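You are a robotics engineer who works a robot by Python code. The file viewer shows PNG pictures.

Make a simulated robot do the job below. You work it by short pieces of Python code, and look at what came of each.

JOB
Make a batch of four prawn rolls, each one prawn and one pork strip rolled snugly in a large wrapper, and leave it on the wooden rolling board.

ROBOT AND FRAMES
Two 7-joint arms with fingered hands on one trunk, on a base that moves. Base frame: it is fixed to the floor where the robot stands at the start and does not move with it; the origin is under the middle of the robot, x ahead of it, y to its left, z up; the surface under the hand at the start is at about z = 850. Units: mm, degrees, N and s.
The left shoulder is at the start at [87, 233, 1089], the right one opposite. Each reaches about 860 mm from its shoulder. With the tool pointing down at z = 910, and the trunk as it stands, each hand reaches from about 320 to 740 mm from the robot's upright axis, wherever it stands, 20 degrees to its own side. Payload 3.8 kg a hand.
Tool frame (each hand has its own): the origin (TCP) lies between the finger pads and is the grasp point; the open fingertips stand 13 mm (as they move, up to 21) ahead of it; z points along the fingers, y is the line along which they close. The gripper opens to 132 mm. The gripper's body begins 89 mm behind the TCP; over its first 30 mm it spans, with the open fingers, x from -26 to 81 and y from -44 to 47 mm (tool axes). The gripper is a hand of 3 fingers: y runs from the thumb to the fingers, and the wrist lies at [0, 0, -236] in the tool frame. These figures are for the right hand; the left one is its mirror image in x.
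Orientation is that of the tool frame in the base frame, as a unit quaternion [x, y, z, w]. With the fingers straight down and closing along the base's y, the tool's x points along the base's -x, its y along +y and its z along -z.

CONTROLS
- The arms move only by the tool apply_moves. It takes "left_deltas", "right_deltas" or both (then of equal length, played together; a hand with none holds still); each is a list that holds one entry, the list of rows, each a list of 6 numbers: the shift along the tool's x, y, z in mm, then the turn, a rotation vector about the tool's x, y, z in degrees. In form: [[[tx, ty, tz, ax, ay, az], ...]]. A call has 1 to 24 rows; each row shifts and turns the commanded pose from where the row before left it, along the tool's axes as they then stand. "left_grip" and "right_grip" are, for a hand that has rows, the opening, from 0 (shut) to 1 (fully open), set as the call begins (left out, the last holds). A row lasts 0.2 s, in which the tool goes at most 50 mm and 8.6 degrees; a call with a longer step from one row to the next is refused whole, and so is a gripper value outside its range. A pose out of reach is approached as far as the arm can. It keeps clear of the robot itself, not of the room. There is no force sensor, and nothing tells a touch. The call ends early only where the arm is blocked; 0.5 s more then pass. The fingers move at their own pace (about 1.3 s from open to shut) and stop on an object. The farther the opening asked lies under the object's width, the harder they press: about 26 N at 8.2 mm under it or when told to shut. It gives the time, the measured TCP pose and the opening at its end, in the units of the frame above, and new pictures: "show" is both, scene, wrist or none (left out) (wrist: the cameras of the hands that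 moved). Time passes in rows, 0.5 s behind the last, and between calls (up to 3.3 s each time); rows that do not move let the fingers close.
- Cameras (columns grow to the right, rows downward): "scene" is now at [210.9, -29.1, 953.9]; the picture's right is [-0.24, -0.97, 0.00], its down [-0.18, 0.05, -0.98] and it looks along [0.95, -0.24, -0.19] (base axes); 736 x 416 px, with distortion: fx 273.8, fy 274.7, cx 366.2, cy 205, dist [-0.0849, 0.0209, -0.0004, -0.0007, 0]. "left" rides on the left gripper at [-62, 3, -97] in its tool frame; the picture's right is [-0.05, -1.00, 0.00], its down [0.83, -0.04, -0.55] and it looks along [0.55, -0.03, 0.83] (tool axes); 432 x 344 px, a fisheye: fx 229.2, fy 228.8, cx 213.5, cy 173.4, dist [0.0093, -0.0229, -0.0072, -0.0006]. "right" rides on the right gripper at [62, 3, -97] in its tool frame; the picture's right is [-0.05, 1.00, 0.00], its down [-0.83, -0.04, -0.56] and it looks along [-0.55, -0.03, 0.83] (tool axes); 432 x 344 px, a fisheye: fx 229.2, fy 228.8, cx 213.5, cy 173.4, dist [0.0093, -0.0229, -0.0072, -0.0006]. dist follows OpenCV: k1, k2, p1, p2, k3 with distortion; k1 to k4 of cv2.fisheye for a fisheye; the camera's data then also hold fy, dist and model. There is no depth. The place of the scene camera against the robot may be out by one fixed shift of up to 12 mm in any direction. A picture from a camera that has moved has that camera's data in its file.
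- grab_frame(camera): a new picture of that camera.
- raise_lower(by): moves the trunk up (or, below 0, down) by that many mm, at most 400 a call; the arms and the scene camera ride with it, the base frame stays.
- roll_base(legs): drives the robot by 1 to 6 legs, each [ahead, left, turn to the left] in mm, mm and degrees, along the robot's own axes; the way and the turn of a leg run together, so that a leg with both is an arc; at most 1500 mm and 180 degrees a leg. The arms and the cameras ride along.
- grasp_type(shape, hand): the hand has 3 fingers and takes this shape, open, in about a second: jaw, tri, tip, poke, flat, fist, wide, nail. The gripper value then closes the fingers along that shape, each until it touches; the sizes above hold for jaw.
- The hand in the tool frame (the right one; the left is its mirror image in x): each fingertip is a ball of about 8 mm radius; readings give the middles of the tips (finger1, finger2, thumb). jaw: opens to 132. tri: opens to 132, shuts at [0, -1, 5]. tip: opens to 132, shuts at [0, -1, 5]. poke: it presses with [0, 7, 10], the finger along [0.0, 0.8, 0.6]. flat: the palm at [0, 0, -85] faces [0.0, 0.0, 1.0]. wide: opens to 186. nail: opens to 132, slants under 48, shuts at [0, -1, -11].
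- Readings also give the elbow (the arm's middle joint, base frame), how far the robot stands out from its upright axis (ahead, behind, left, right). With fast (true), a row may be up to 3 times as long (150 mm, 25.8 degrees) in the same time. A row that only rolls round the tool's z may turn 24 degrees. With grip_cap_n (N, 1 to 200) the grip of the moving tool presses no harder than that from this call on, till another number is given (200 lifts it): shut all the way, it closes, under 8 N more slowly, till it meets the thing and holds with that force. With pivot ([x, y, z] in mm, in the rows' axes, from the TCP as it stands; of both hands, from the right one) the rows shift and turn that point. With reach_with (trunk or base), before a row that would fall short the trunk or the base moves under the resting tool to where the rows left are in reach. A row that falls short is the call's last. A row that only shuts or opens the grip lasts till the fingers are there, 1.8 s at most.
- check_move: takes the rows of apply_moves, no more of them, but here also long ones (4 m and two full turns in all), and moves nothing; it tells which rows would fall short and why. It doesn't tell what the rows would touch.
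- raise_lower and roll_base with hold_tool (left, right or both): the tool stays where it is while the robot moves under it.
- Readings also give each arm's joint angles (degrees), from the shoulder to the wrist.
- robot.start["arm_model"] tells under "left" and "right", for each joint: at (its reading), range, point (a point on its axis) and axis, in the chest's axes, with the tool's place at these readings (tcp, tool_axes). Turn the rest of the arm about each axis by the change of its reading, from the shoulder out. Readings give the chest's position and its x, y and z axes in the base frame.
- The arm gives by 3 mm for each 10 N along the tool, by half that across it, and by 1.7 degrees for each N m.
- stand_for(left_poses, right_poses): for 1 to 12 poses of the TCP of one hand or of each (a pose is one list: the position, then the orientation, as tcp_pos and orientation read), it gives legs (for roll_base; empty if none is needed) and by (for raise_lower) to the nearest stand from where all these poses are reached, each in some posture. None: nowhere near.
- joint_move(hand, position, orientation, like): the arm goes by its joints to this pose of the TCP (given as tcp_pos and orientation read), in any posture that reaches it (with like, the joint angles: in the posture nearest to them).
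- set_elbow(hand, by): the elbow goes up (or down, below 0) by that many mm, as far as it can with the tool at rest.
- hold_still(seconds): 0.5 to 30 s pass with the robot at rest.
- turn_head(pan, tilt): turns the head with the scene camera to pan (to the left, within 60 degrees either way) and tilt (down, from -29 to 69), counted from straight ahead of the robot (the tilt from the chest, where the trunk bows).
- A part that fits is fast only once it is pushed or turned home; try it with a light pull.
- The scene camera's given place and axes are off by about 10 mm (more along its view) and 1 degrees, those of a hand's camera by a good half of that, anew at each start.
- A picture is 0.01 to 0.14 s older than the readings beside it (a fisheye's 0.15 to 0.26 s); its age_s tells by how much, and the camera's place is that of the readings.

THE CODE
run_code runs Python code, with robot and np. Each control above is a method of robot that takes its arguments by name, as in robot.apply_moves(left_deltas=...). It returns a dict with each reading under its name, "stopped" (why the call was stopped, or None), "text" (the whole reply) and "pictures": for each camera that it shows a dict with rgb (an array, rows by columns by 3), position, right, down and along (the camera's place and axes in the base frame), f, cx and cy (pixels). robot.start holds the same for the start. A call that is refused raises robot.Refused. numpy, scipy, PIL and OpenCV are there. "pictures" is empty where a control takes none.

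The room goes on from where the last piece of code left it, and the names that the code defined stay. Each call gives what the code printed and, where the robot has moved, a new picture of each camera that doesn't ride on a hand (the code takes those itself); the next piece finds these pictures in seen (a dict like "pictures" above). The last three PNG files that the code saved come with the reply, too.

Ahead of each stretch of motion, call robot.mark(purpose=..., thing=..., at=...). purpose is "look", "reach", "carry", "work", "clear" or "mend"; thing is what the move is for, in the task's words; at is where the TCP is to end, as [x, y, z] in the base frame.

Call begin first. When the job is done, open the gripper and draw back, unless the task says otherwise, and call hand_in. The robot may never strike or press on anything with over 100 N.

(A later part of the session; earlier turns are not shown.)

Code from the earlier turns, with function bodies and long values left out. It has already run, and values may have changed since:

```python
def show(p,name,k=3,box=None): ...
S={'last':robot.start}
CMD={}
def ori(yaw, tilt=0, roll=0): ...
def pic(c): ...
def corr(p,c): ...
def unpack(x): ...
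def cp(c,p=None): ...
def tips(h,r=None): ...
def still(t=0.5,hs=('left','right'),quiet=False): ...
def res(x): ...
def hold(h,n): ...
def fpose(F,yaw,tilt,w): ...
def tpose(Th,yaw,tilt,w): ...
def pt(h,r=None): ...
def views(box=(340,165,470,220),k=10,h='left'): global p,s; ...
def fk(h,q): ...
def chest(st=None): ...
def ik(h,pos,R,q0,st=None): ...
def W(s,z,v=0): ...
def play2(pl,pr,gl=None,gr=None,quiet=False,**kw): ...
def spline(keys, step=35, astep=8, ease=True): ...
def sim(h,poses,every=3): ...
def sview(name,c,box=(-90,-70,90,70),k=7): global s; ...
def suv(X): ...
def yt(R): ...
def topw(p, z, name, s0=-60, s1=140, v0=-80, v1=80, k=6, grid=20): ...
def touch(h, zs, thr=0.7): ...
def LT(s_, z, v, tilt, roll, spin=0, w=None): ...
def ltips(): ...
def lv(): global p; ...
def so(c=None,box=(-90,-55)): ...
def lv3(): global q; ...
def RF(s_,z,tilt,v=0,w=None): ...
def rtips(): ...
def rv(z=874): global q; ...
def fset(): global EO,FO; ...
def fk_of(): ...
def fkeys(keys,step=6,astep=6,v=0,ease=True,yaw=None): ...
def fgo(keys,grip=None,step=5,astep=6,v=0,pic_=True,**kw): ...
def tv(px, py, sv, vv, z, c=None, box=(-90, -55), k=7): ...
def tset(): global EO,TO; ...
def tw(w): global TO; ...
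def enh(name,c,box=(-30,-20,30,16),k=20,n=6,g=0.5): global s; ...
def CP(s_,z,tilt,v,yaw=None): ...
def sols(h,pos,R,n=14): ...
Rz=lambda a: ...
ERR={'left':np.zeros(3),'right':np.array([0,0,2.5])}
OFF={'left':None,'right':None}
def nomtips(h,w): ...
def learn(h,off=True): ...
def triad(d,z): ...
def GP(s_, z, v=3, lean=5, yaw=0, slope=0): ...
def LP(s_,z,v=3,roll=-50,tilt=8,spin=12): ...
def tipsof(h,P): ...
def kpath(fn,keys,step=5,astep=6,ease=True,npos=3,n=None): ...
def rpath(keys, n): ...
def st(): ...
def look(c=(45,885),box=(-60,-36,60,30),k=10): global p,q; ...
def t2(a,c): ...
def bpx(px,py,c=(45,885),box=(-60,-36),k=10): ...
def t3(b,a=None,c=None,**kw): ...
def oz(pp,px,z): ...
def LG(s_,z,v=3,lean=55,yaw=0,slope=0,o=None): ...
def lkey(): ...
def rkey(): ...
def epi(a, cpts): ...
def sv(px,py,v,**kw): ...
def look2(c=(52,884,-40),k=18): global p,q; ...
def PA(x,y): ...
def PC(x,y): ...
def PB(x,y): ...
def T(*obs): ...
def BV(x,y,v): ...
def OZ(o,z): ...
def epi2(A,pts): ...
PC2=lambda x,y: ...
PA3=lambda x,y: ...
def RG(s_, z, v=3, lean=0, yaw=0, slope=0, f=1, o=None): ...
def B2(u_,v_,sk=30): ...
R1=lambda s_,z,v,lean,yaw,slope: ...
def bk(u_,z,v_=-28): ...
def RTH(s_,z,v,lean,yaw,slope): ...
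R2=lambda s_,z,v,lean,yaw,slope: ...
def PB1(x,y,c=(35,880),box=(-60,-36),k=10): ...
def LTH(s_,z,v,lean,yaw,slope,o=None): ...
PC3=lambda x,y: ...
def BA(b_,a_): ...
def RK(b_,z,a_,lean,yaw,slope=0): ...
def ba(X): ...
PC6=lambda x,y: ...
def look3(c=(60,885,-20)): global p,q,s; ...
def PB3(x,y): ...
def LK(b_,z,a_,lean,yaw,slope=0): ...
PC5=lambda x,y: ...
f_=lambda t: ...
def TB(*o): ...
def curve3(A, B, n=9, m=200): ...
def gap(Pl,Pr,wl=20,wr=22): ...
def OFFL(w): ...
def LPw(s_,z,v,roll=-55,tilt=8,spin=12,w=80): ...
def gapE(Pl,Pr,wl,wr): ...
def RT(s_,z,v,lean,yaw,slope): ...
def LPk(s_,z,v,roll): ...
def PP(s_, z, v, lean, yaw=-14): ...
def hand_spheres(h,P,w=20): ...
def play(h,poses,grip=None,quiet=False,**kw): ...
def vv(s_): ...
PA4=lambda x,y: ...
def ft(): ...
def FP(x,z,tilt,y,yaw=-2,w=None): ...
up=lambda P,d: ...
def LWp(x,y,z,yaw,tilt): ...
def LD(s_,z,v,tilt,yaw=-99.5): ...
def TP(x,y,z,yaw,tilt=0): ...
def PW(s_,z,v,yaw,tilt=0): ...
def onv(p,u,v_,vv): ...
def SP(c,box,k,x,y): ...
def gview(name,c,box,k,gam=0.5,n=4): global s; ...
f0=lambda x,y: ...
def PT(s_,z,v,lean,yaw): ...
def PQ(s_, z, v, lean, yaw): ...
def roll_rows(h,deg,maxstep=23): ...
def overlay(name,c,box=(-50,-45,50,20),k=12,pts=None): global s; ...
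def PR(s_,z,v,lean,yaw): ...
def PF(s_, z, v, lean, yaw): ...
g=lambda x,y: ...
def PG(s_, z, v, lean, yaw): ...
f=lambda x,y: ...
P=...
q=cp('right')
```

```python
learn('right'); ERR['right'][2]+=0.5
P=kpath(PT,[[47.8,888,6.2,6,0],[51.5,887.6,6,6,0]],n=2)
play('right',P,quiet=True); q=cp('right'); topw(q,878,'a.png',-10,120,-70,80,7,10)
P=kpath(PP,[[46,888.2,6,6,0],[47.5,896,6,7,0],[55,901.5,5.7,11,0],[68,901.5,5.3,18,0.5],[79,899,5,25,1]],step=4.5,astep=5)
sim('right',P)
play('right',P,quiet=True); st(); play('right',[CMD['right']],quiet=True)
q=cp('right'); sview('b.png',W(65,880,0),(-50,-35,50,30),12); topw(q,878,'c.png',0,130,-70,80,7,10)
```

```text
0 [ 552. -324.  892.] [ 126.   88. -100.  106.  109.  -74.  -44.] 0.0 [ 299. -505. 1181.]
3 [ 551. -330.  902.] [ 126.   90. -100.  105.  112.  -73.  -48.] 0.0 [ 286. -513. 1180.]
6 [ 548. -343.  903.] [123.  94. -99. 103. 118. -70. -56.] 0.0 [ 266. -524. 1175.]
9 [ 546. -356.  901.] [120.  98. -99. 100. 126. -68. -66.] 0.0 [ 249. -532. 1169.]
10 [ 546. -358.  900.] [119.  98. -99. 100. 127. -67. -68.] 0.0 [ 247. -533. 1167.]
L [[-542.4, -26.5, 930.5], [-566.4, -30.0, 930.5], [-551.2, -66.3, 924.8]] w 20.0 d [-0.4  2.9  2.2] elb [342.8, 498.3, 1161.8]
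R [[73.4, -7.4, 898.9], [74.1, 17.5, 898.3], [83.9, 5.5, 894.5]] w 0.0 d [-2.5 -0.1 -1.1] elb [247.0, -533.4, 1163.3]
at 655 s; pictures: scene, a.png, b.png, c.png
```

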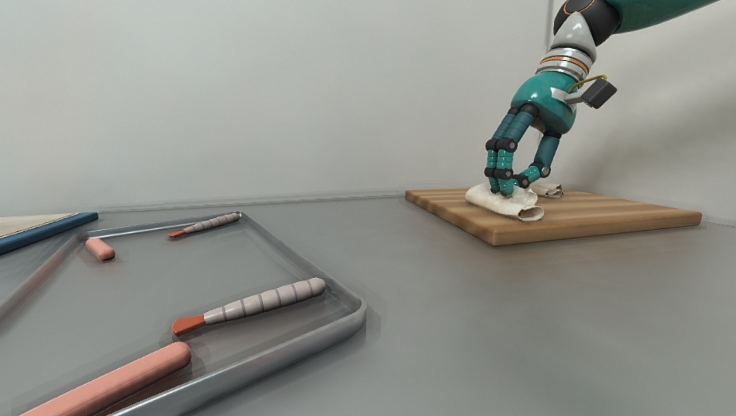

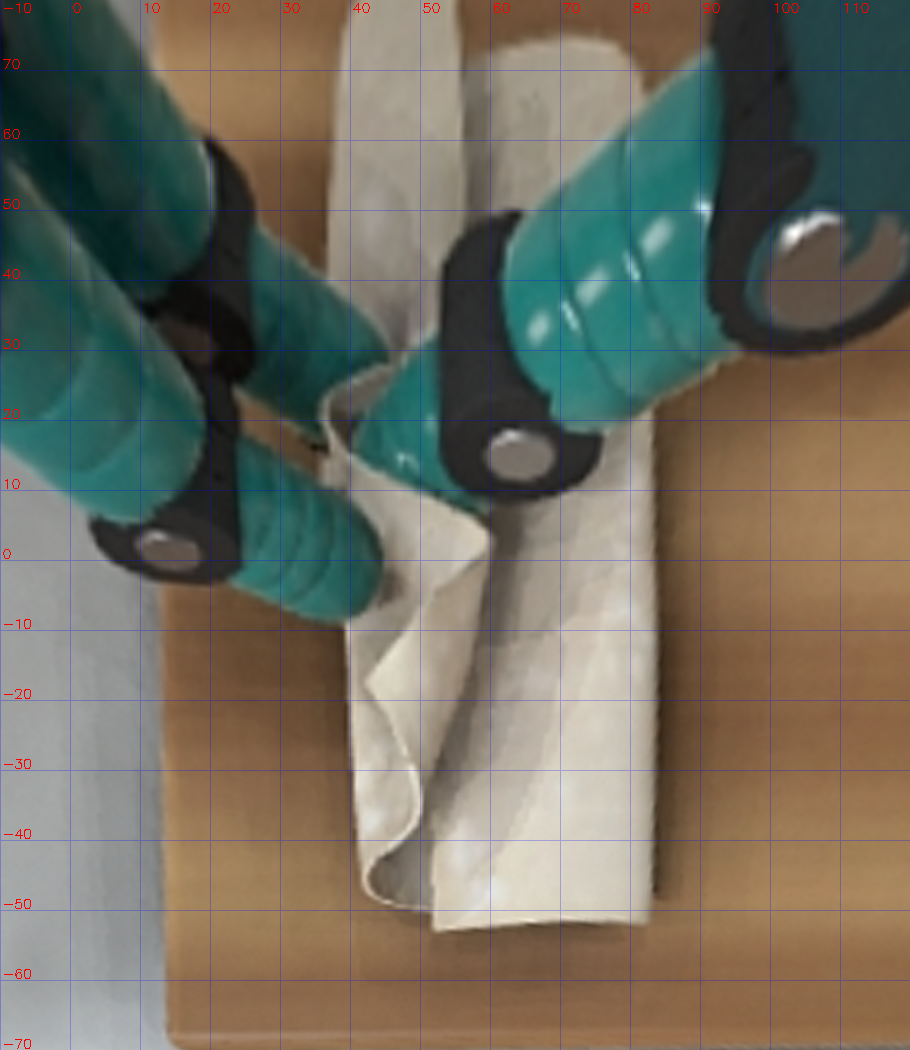

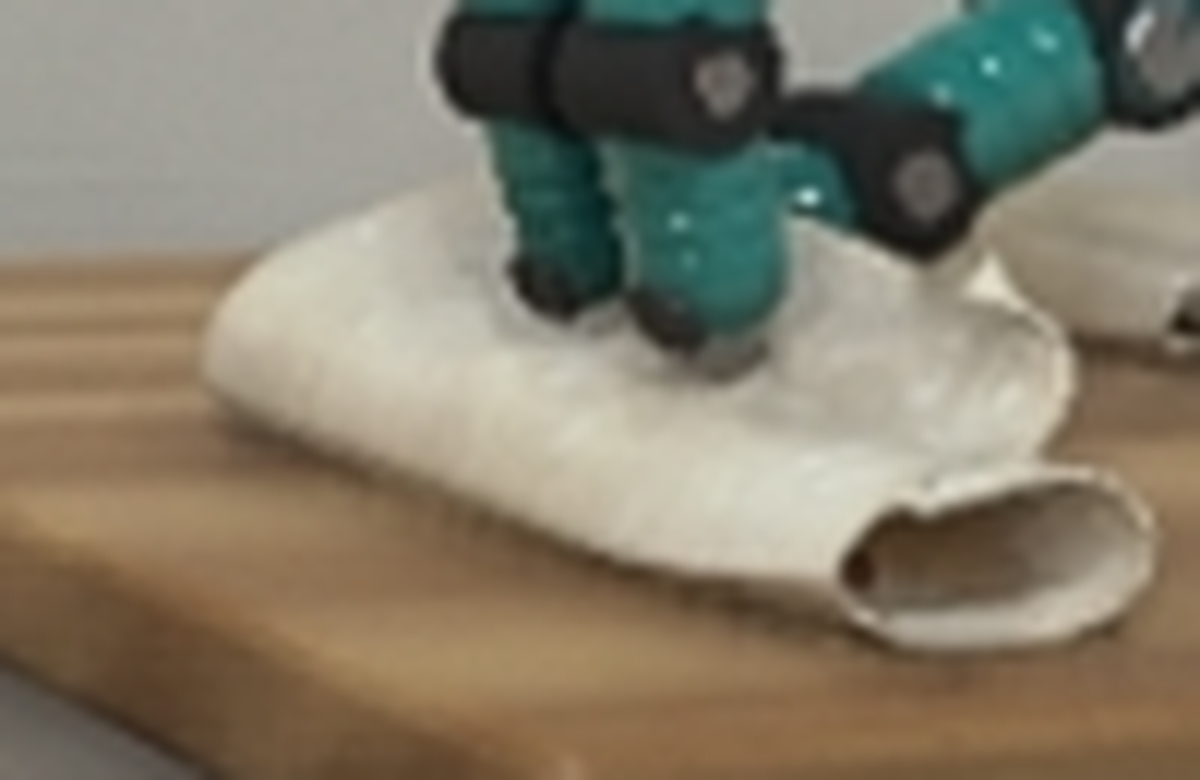

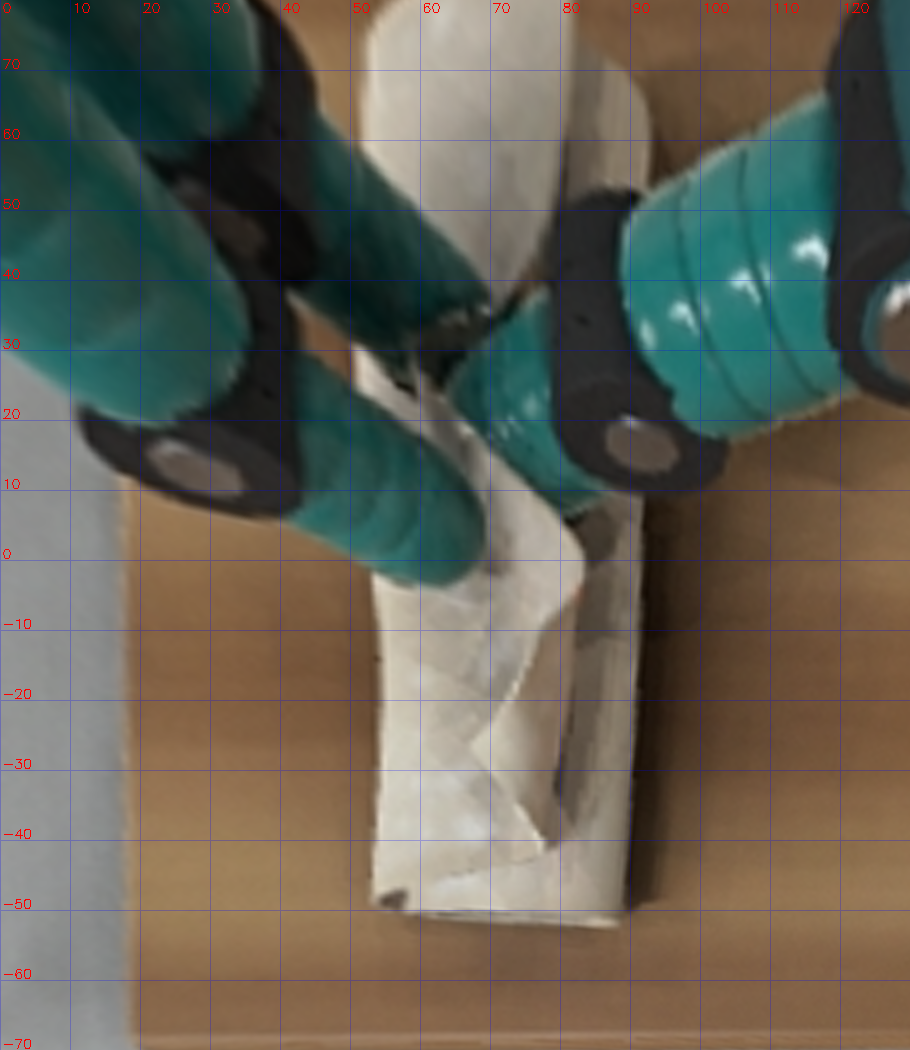

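```python
learn('right',False)
P=kpath(PP,[[78.8,896.5,5.2,25,1],[85,895.5,5.2,23,1],[92,893,5.2,18,1]],n=3)
play('right',P,grip=4/132,grip_cap_n=200,quiet=True); st(); play('right',[CMD['right']],quiet=True)
q=cp('right'); sview('b.png',W(70,880,0),(-50,-35,50,30),12); topw(q,880,'c.png',10,140,-70,80,7,10)
```

```text
L [[-542.4, -26.4, 930.5], [-566.4, -29.9, 930.5], [-551.3, -66.2, 924.8]] w 20.0 d [-0.5  2.9  2.2] elb [342.8, 498.3, 1161.8]
R [[81.2, -7.8, 896.0], [79.7, 15.4, 895.5], [102.0, 4.2, 889.8]] w 3.5 d [-1.6 -2.  -1.4] elb [251.0, -528.4, 1166.6]
at 660 s; pictures: scene, b.png, c.png
```

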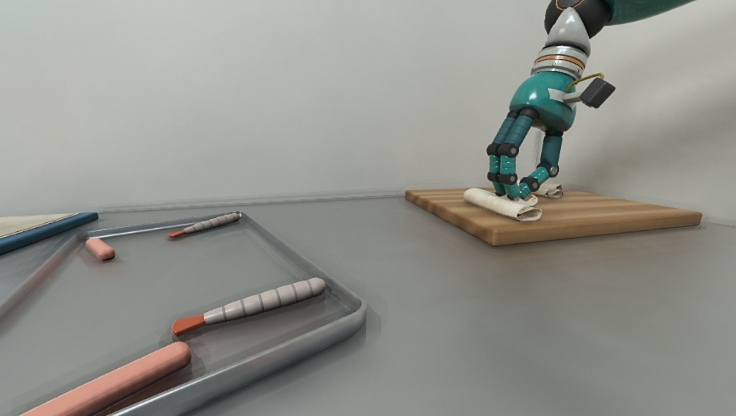

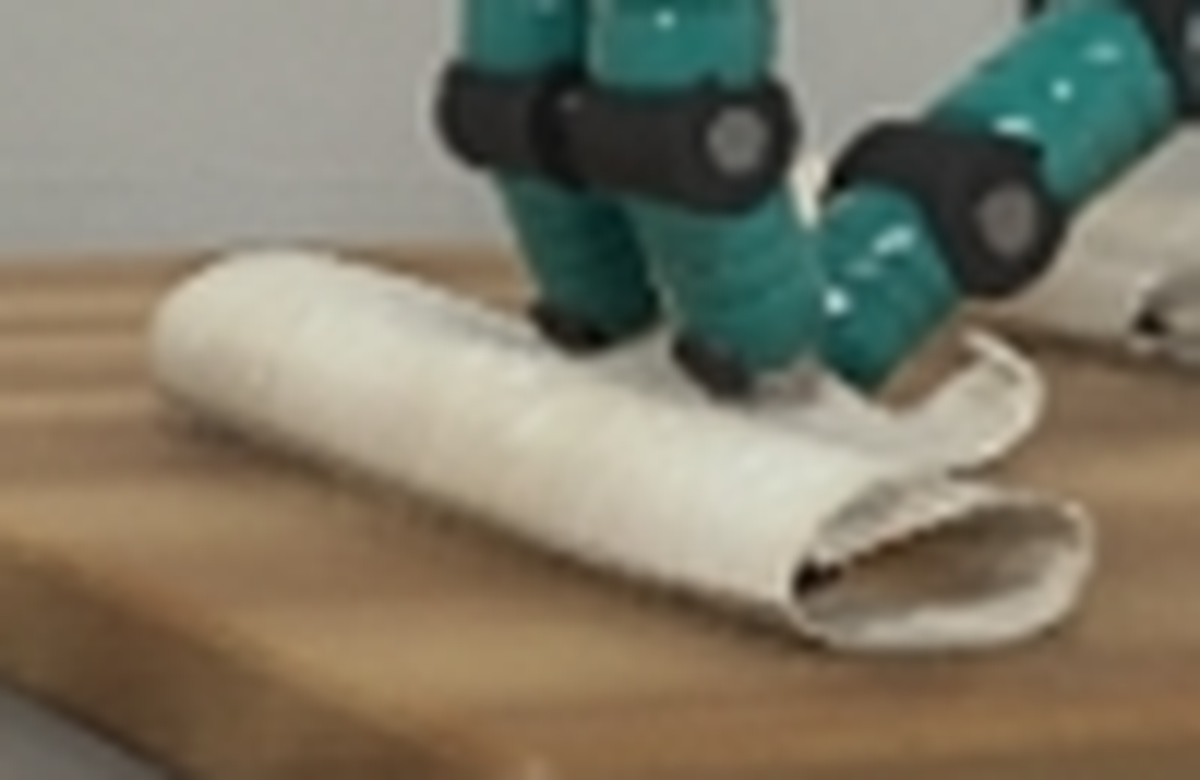

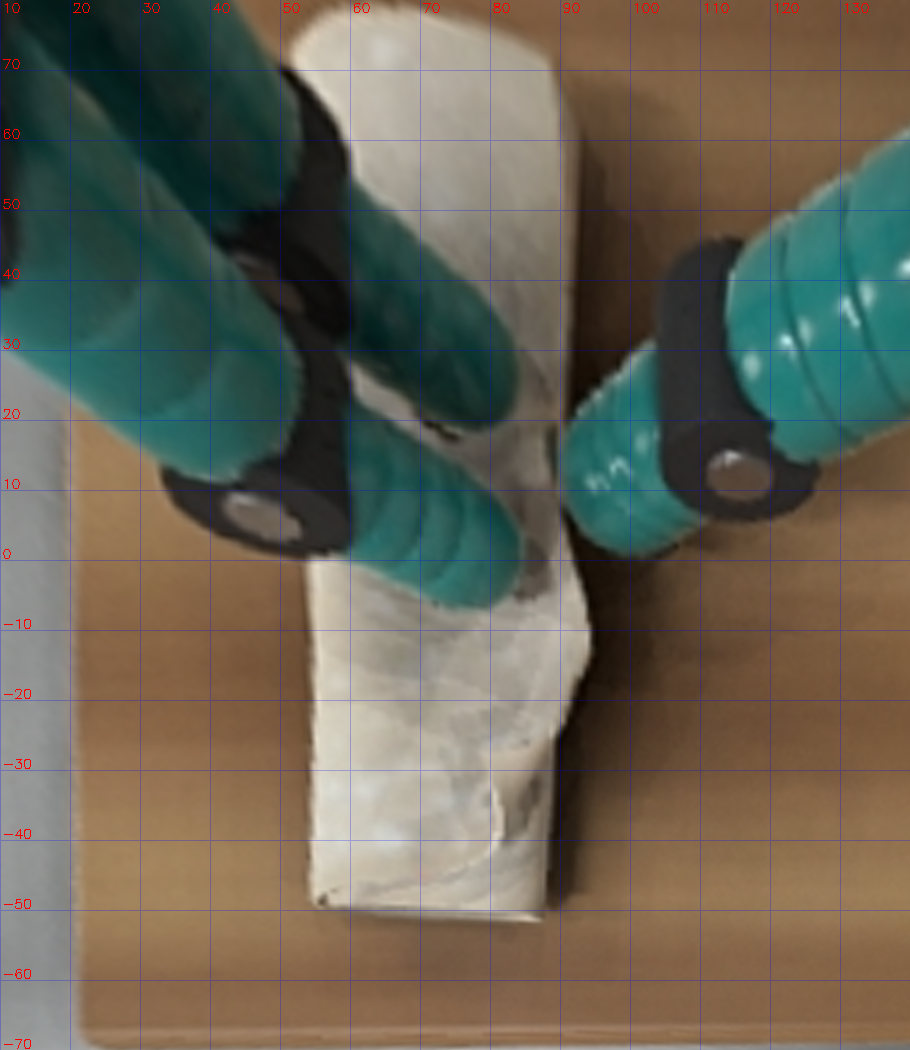

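```python
learn('right',False)
robot.mark(purpose="clear",thing="roll 2",at=W(88,908,5).tolist())
P=kpath(PP,[[91.2,892.8,4,18,1],[92,898,4,15,1],[90,905,4,9,0]],n=3)
play('right',P,quiet=True); st(); play('right',[CMD['right']],quiet=True)
q=cp('right'); sview('b.png',W(70,880,0),(-50,-35,50,30),12); topw(q,882,'c.png',10,140,-70,80,7,10)
```

```text
L [[-542.5, -26.4, 930.6], [-566.5, -29.9, 930.6], [-551.4, -66.2, 924.9]] w 20.0 d [-0.5  2.8  2.1] elb [343.1, 496.2, 1156.8]
R [[81.3, -8.1, 905.5], [80.4, 15.2, 904.8], [101.0, 3.0, 901.3]] w 2.3 d [-1.1 -1.1 -0.7] elb [266.9, -519.8, 1180.5]
at 661 s; pictures: scene, b.png, c.png
```

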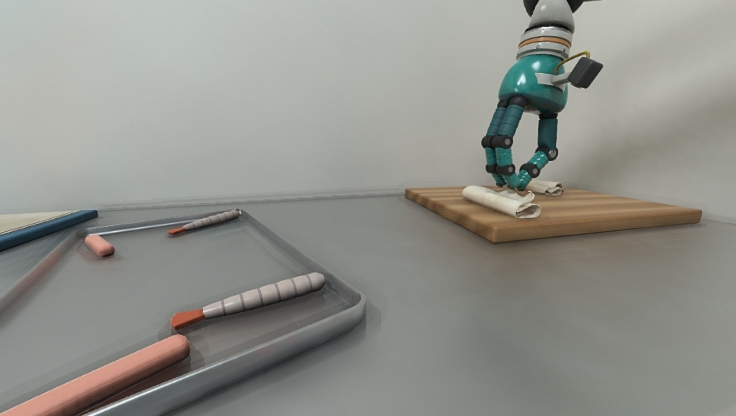

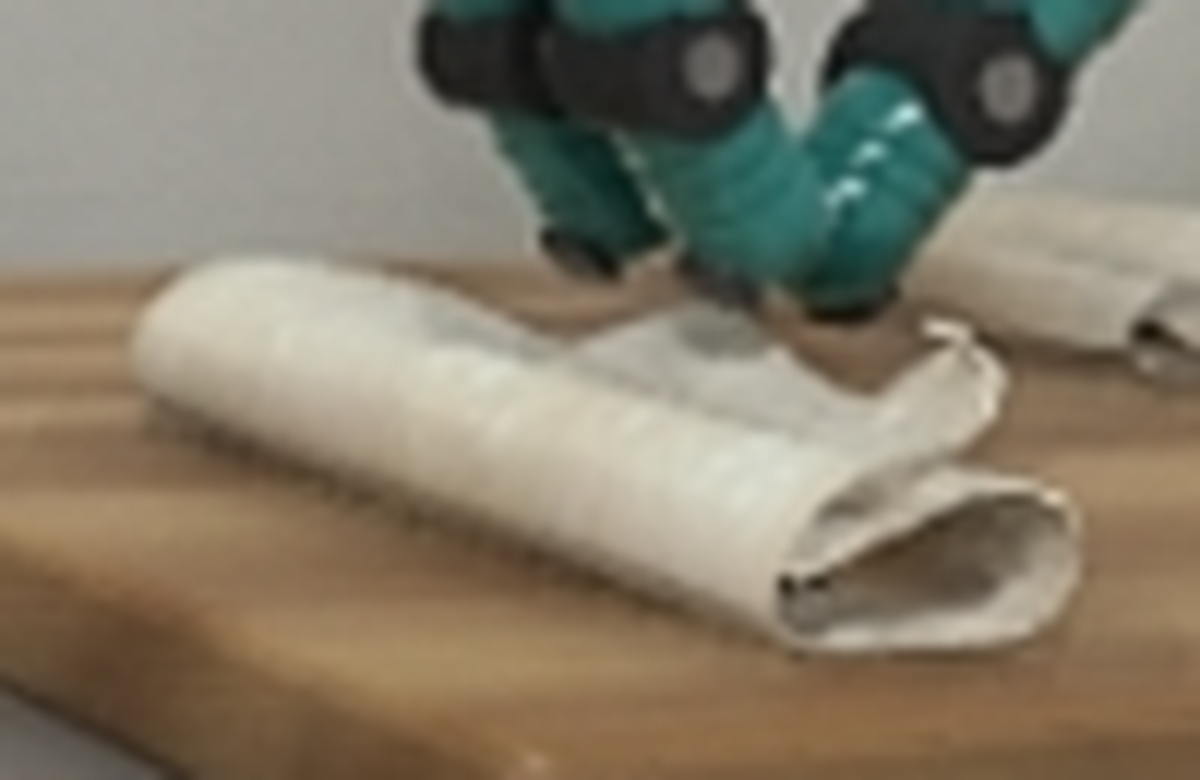

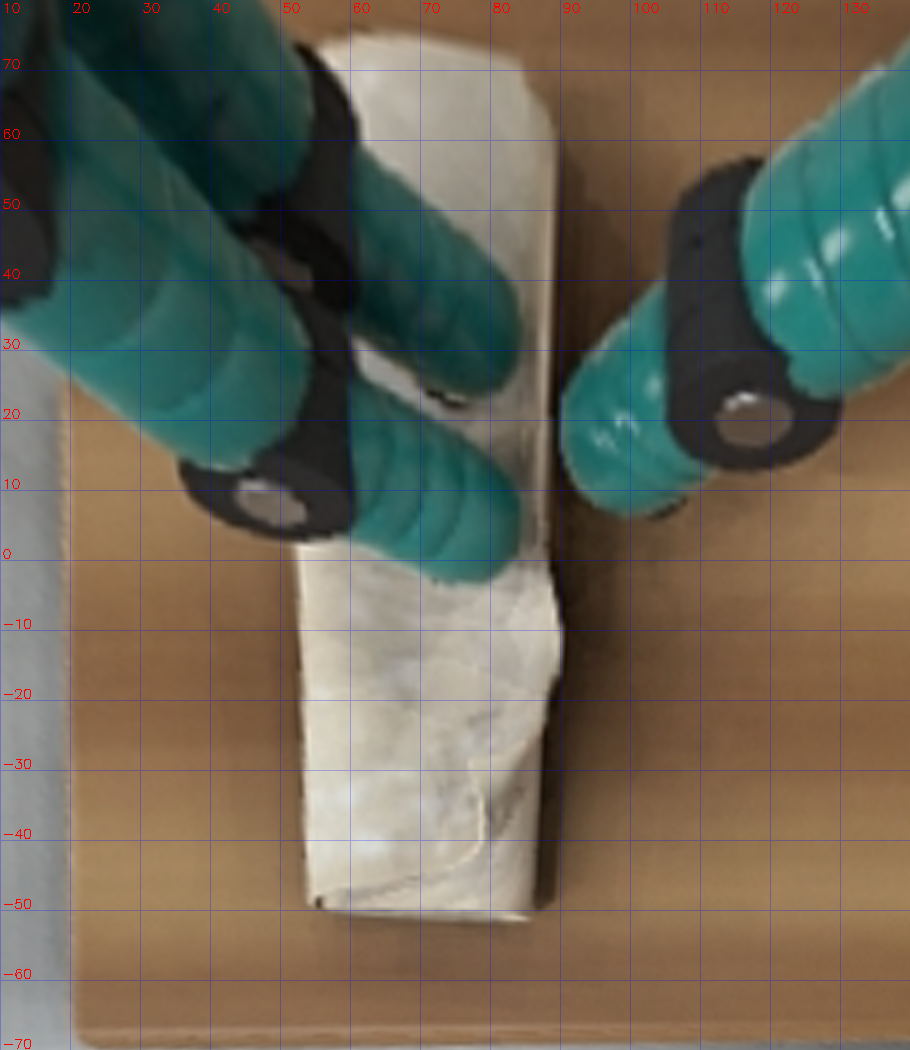

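```python
learn('right',False)
robot.mark(purpose="work",thing="roll 2",at=W(71,887,4).tolist())
P=kpath(PP,[[90.9,903.2,3.3,9,0],[84,907,3.5,4,0],[68,907,4,0,0],[56,905,4,0,0]],step=9,astep=6,ease=False)
play('right',P[:1],quiet=True); play('right',P[1:],grip=38/132,quiet=True); learn('right'); st()
sview('a.png',W(70,880,0),(-50,-35,50,30),12)
t_=suv(tips('right')[2])
P=kpath(PT,[[t_[0],t_[2],t_[1],0,0],[83,897.5,4,0,0],[90,894,4,0,0],[95.5,888,4,0,0],[97.5,882,4,0,0]],step=4)
play('right',P,quiet=True); st(); play('right',[CMD['right']],quiet=True)
q=cp('right'); sview('b.png',W(70,880,0),(-50,-35,50,30),12); topw(q,882,'c.png',10,140,-70,80,7,10)
```

```text
L [[-542.4, -26.4, 930.5], [-566.4, -29.9, 930.5], [-551.3, -66.2, 924.8]] w 20.0 d [-0.5  2.9  2.2] elb [343.1, 496.2, 1156.8]
R [[27.8, -7.9, 906.1], [28.2, 16.6, 905.2], [82.4, 3.9, 906.5]] w 36.0 d [-1.2 -1.6 -2.2] elb [310.1, -499.1, 1189.9]
L [[-542.4, -26.5, 930.6], [-566.4, -30.0, 930.6], [-551.2, -66.3, 924.9]] w 20.0 d [-0.4  2.9  2.1] elb [343.1, 496.2, 1156.8]
R [[43.4, -8.0, 879.6], [43.8, 16.5, 878.7], [98.1, 3.6, 880.0]] w 36.8 d [-0.8 -1.1 -0.3] elb [299.4, -503.7, 1180.7]
at 666 s; pictures: scene, a.png, b.png, c.png
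```

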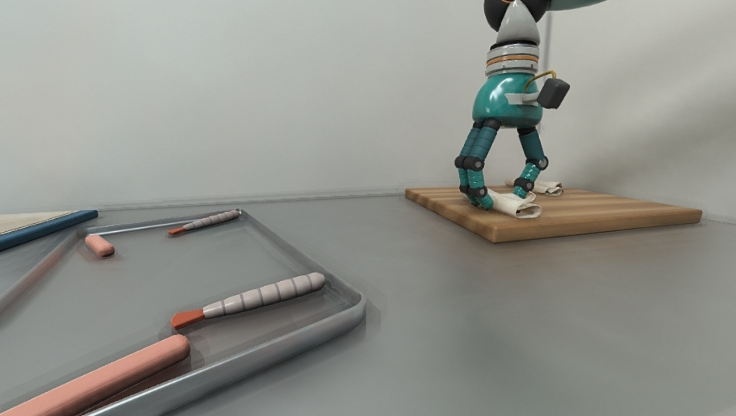

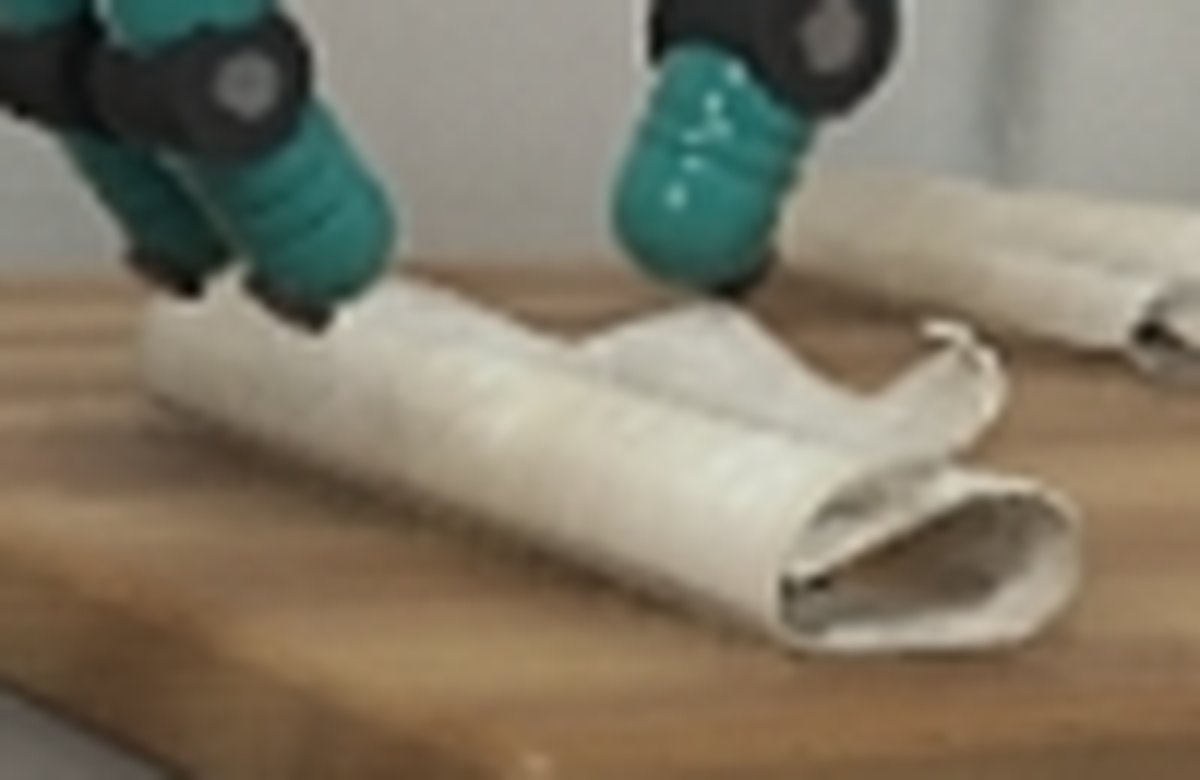

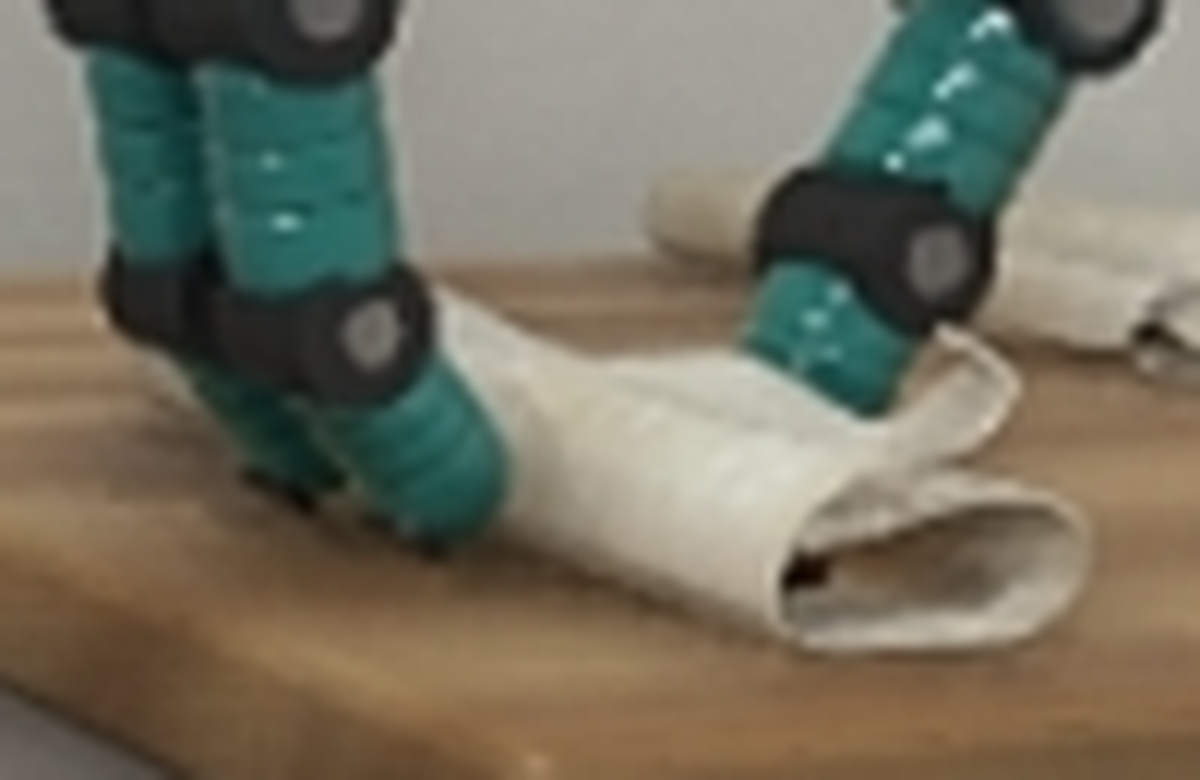

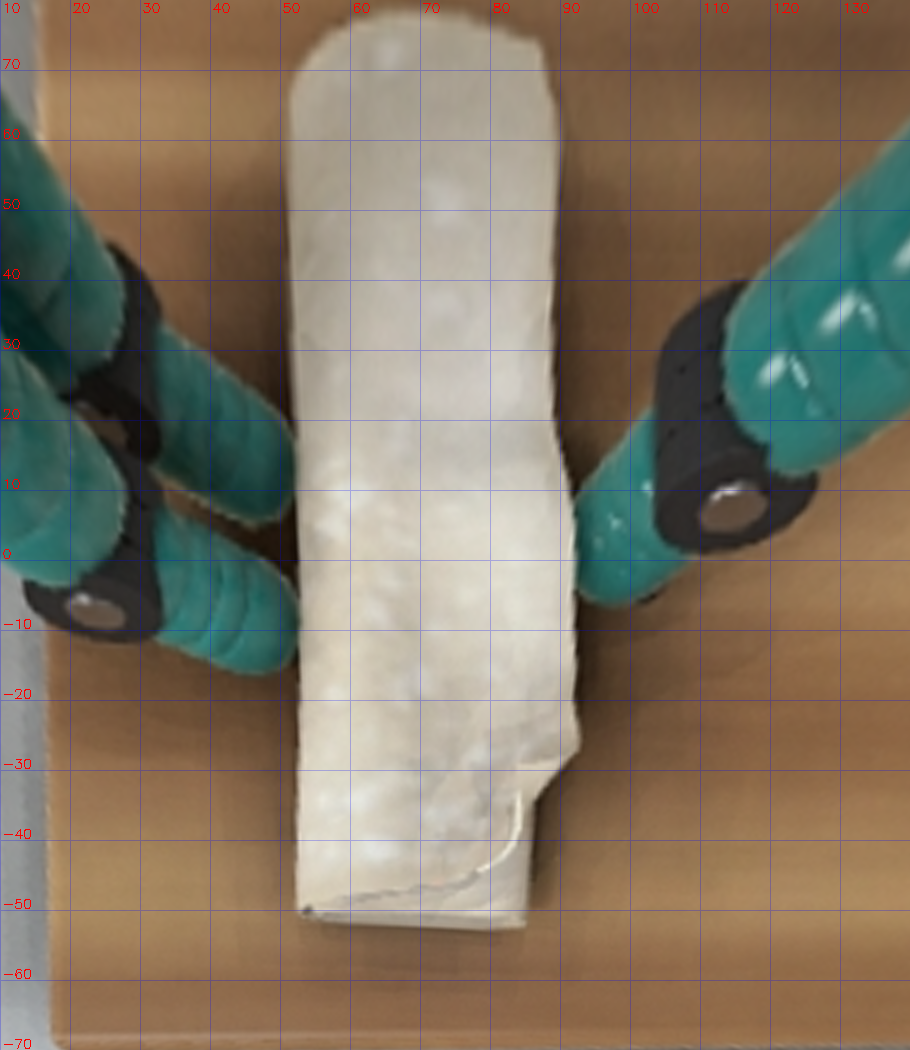

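```python
learn('right')
def PGw(s_,z,v,lean,yaw,w):  # fingertips' middle for opening w
    R=ori(80.5+yaw,lean); return (W(s_,z,v)+ERR['right']-R.apply([0,8.3+w/2,5.0]),R)
print(OFF['right'],tipsof('right',PGw(43.6,879.6,4.2,0,0,37)))
P=kpath(lambda s_,z,l:PGw(s_,z,4.2,l,0,45),[[39.6,879.6,0],[42,880,-8],[43,880,-19]],n=4)
play('right',P,grip=45/132,quiet=True); st()
P=kpath(lambda s_,z,l:PGw(s_,z,4.2,l,0,33),[[48.7,882,-19],[43.8,880.3,-21]],n=3)
play('right',P,grip=33/132,grip_cap_n=2.5,quiet=True); st(); learn('right')
q=cp('right'); sview('a.png',W(70,880,0),(-50,-35,50,30),12); topw(q,888,'c.png',10,140,-70,80,7,10)
```

```text
[[ 12.   26.9   4.9]
 [-12.3  27.    5.2]
 [ -0.1 -27.7   4.3]] [[43.5, -7.8, 879.7], [43.4, 16.5, 879.4], [98.1, 4.3, 880.3]]
L [[-542.7, -25.9, 930.5], [-566.7, -29.5, 930.5], [-551.5, -65.8, 924.8]] w 20.0 d [-1.   2.7  2.2] elb [341.2, 500.6, 1162.5]
R [[43.7, -7.5, 879.0], [43.6, 16.4, 878.4], [103.1, 5.0, 898.5]] w 43.6 d [-1.3 -0.4  1.1] elb [348.5, -468.0, 1197.1]
L [[-542.5, -26.1, 930.7], [-566.5, -29.6, 930.7], [-551.3, -65.9, 925.0]] w 20.0 d [-0.8  2.9  2. ] elb [341.2, 500.6, 1162.5]
R [[44.8, -5.8, 880.1], [44.5, 17.3, 880.6], [91.7, 5.5, 899.3]] w 32.2 d [-1.8 -0.4 -0.2] elb [357.5, -457.1, 1197.4]
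at 668 s; pictures: scene, a.png, c.png
```

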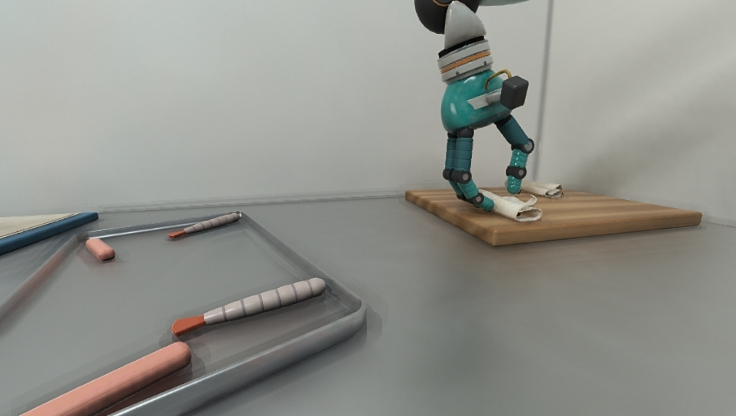

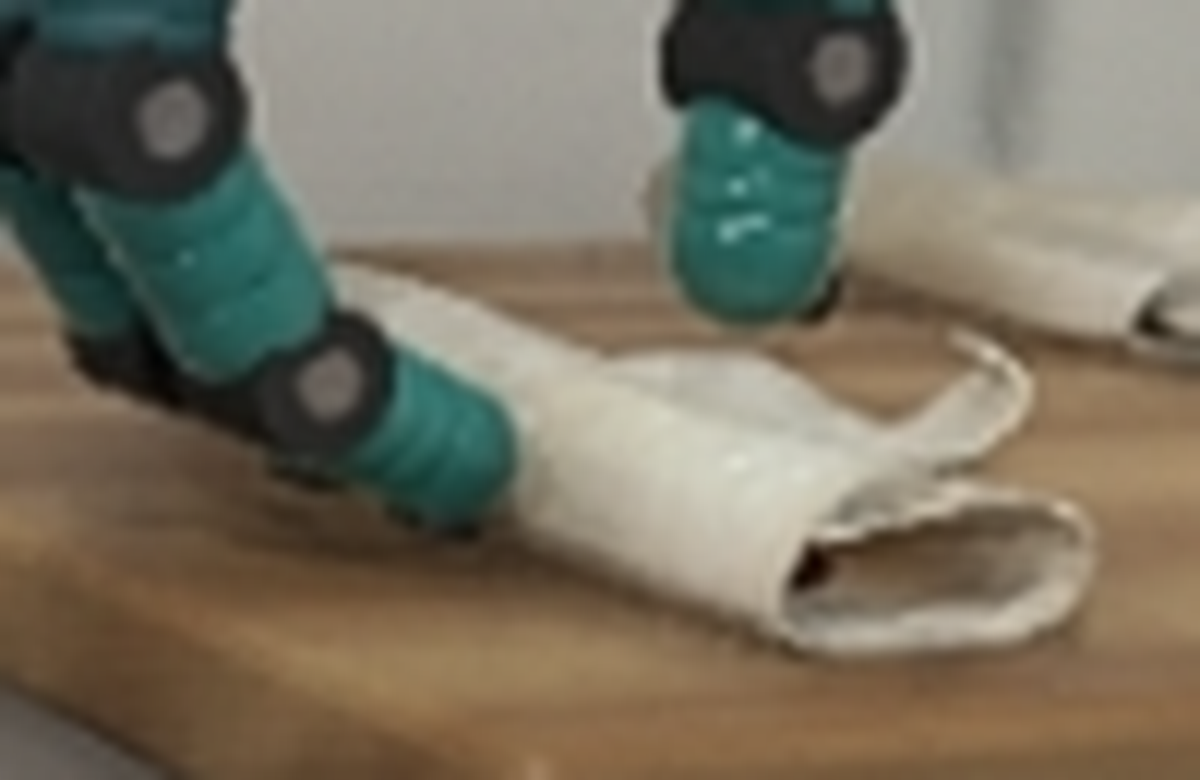

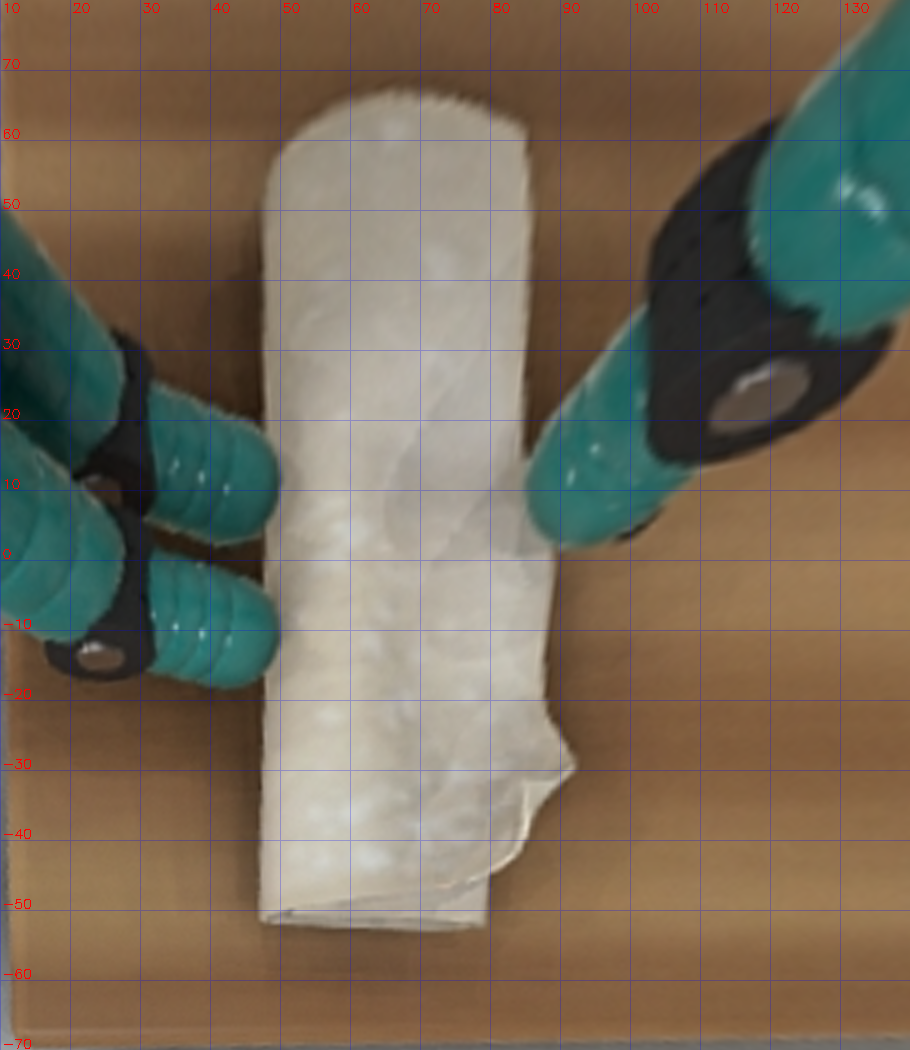

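```python
P=kpath(lambda s_,z,l,w:PGw(s_,z,5.7,l,0,w),[[44.6,880.3,-21,32],[44.6,880.2,-12,29],[45,880.2,-5,28],[45.3,880.2,0,28]],n=5)
play('right',P,grip=28/132,grip_cap_n=2.5,quiet=True); st(); play('right',[CMD['right']],quiet=True)
q=cp('right'); sview('b.png',W(70,880,0),(-50,-35,50,30),12); topw(q,882,'c.png',10,140,-70,80,7,10)
```

```text
L [[-542.6, -26.2, 930.7], [-566.6, -29.7, 930.7], [-551.4, -66.0, 925.0]] w 20.0 d [-0.7  2.8  2. ] elb [343.8, 497.4, 1158.7]
R [[47.3, -5.7, 881.6], [47.2, 18.2, 881.8], [89.1, 5.4, 881.8]] w 25.9 d [-1.4  0.1 -1.4] elb [302.3, -504.3, 1178.6]
at 670 s; pictures: scene, b.png, c.png
```

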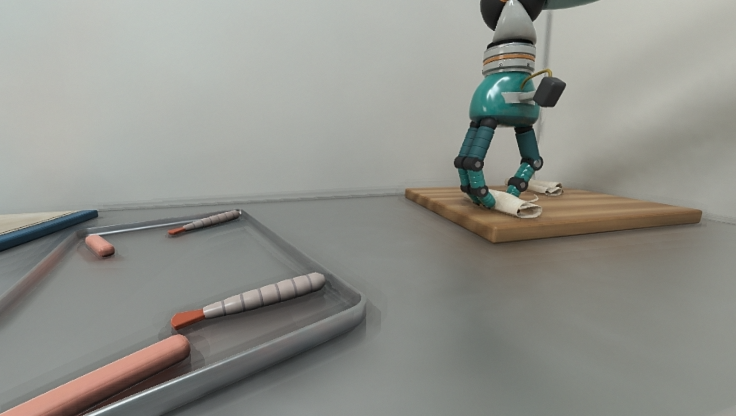

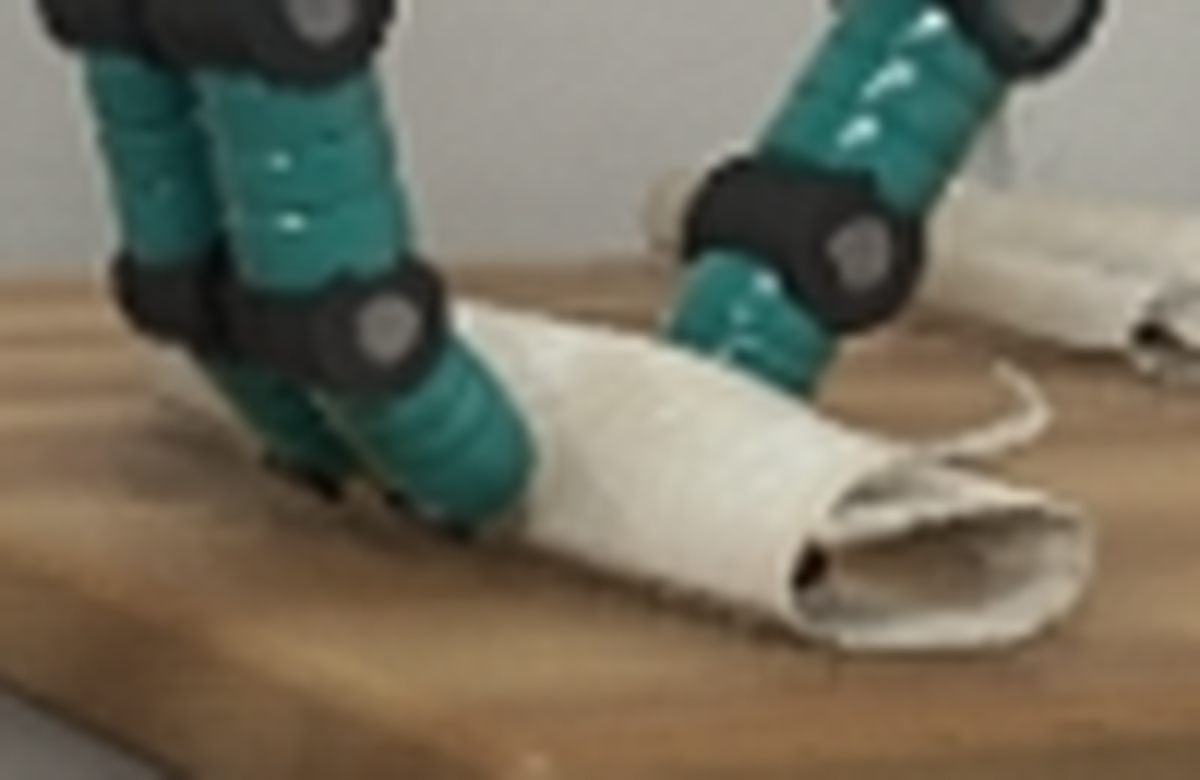

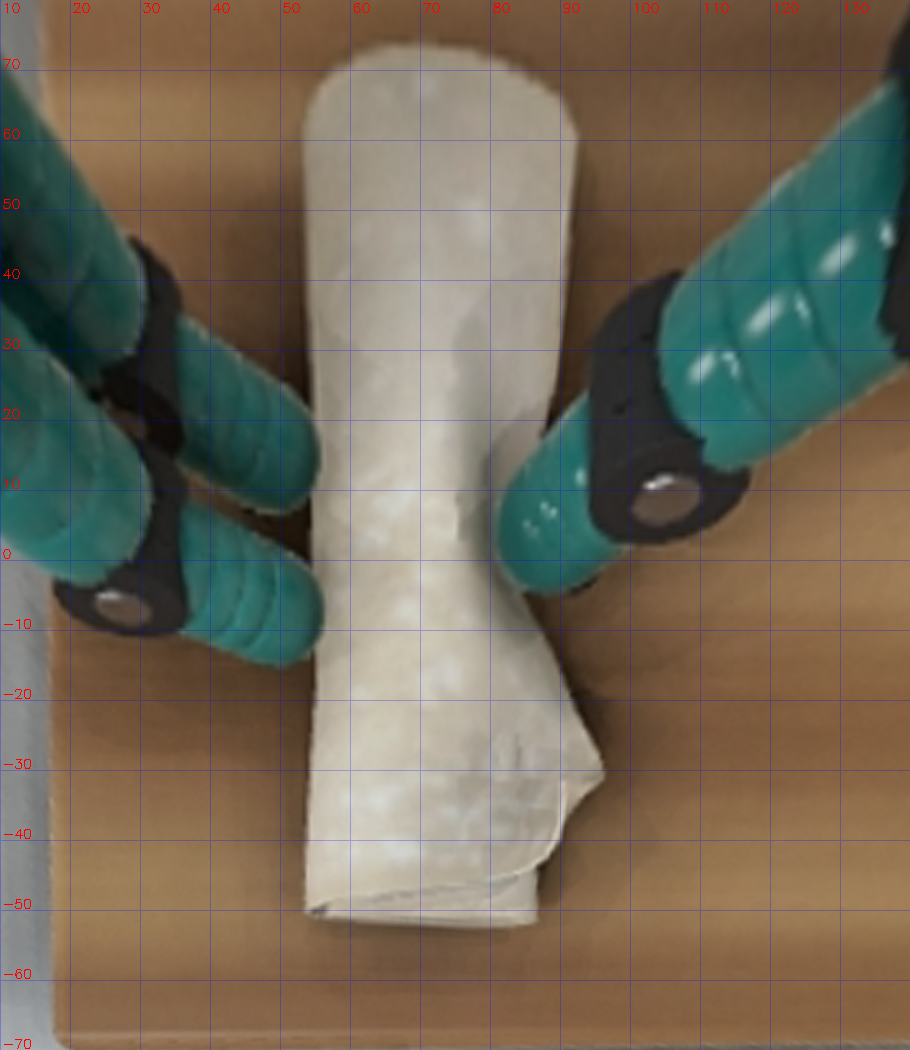

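```python
import inspect
st()
s=cp('scene'); show(s,'a.png',2)
r=cp('right'); show(r,'b.png',2)
topw(s,872,'c.png',-40,300,-100,220,3)
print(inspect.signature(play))
print(s['position'], S['last']['right_joint angles'])
```

```text
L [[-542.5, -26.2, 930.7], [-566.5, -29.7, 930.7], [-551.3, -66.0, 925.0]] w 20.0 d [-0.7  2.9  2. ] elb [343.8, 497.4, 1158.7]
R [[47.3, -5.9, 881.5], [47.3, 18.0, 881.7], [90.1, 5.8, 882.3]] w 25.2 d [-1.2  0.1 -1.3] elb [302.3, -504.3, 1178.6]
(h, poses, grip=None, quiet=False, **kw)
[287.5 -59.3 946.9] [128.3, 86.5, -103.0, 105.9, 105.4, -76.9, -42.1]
at 670 s; pictures: a.png, b.png, c.png
```

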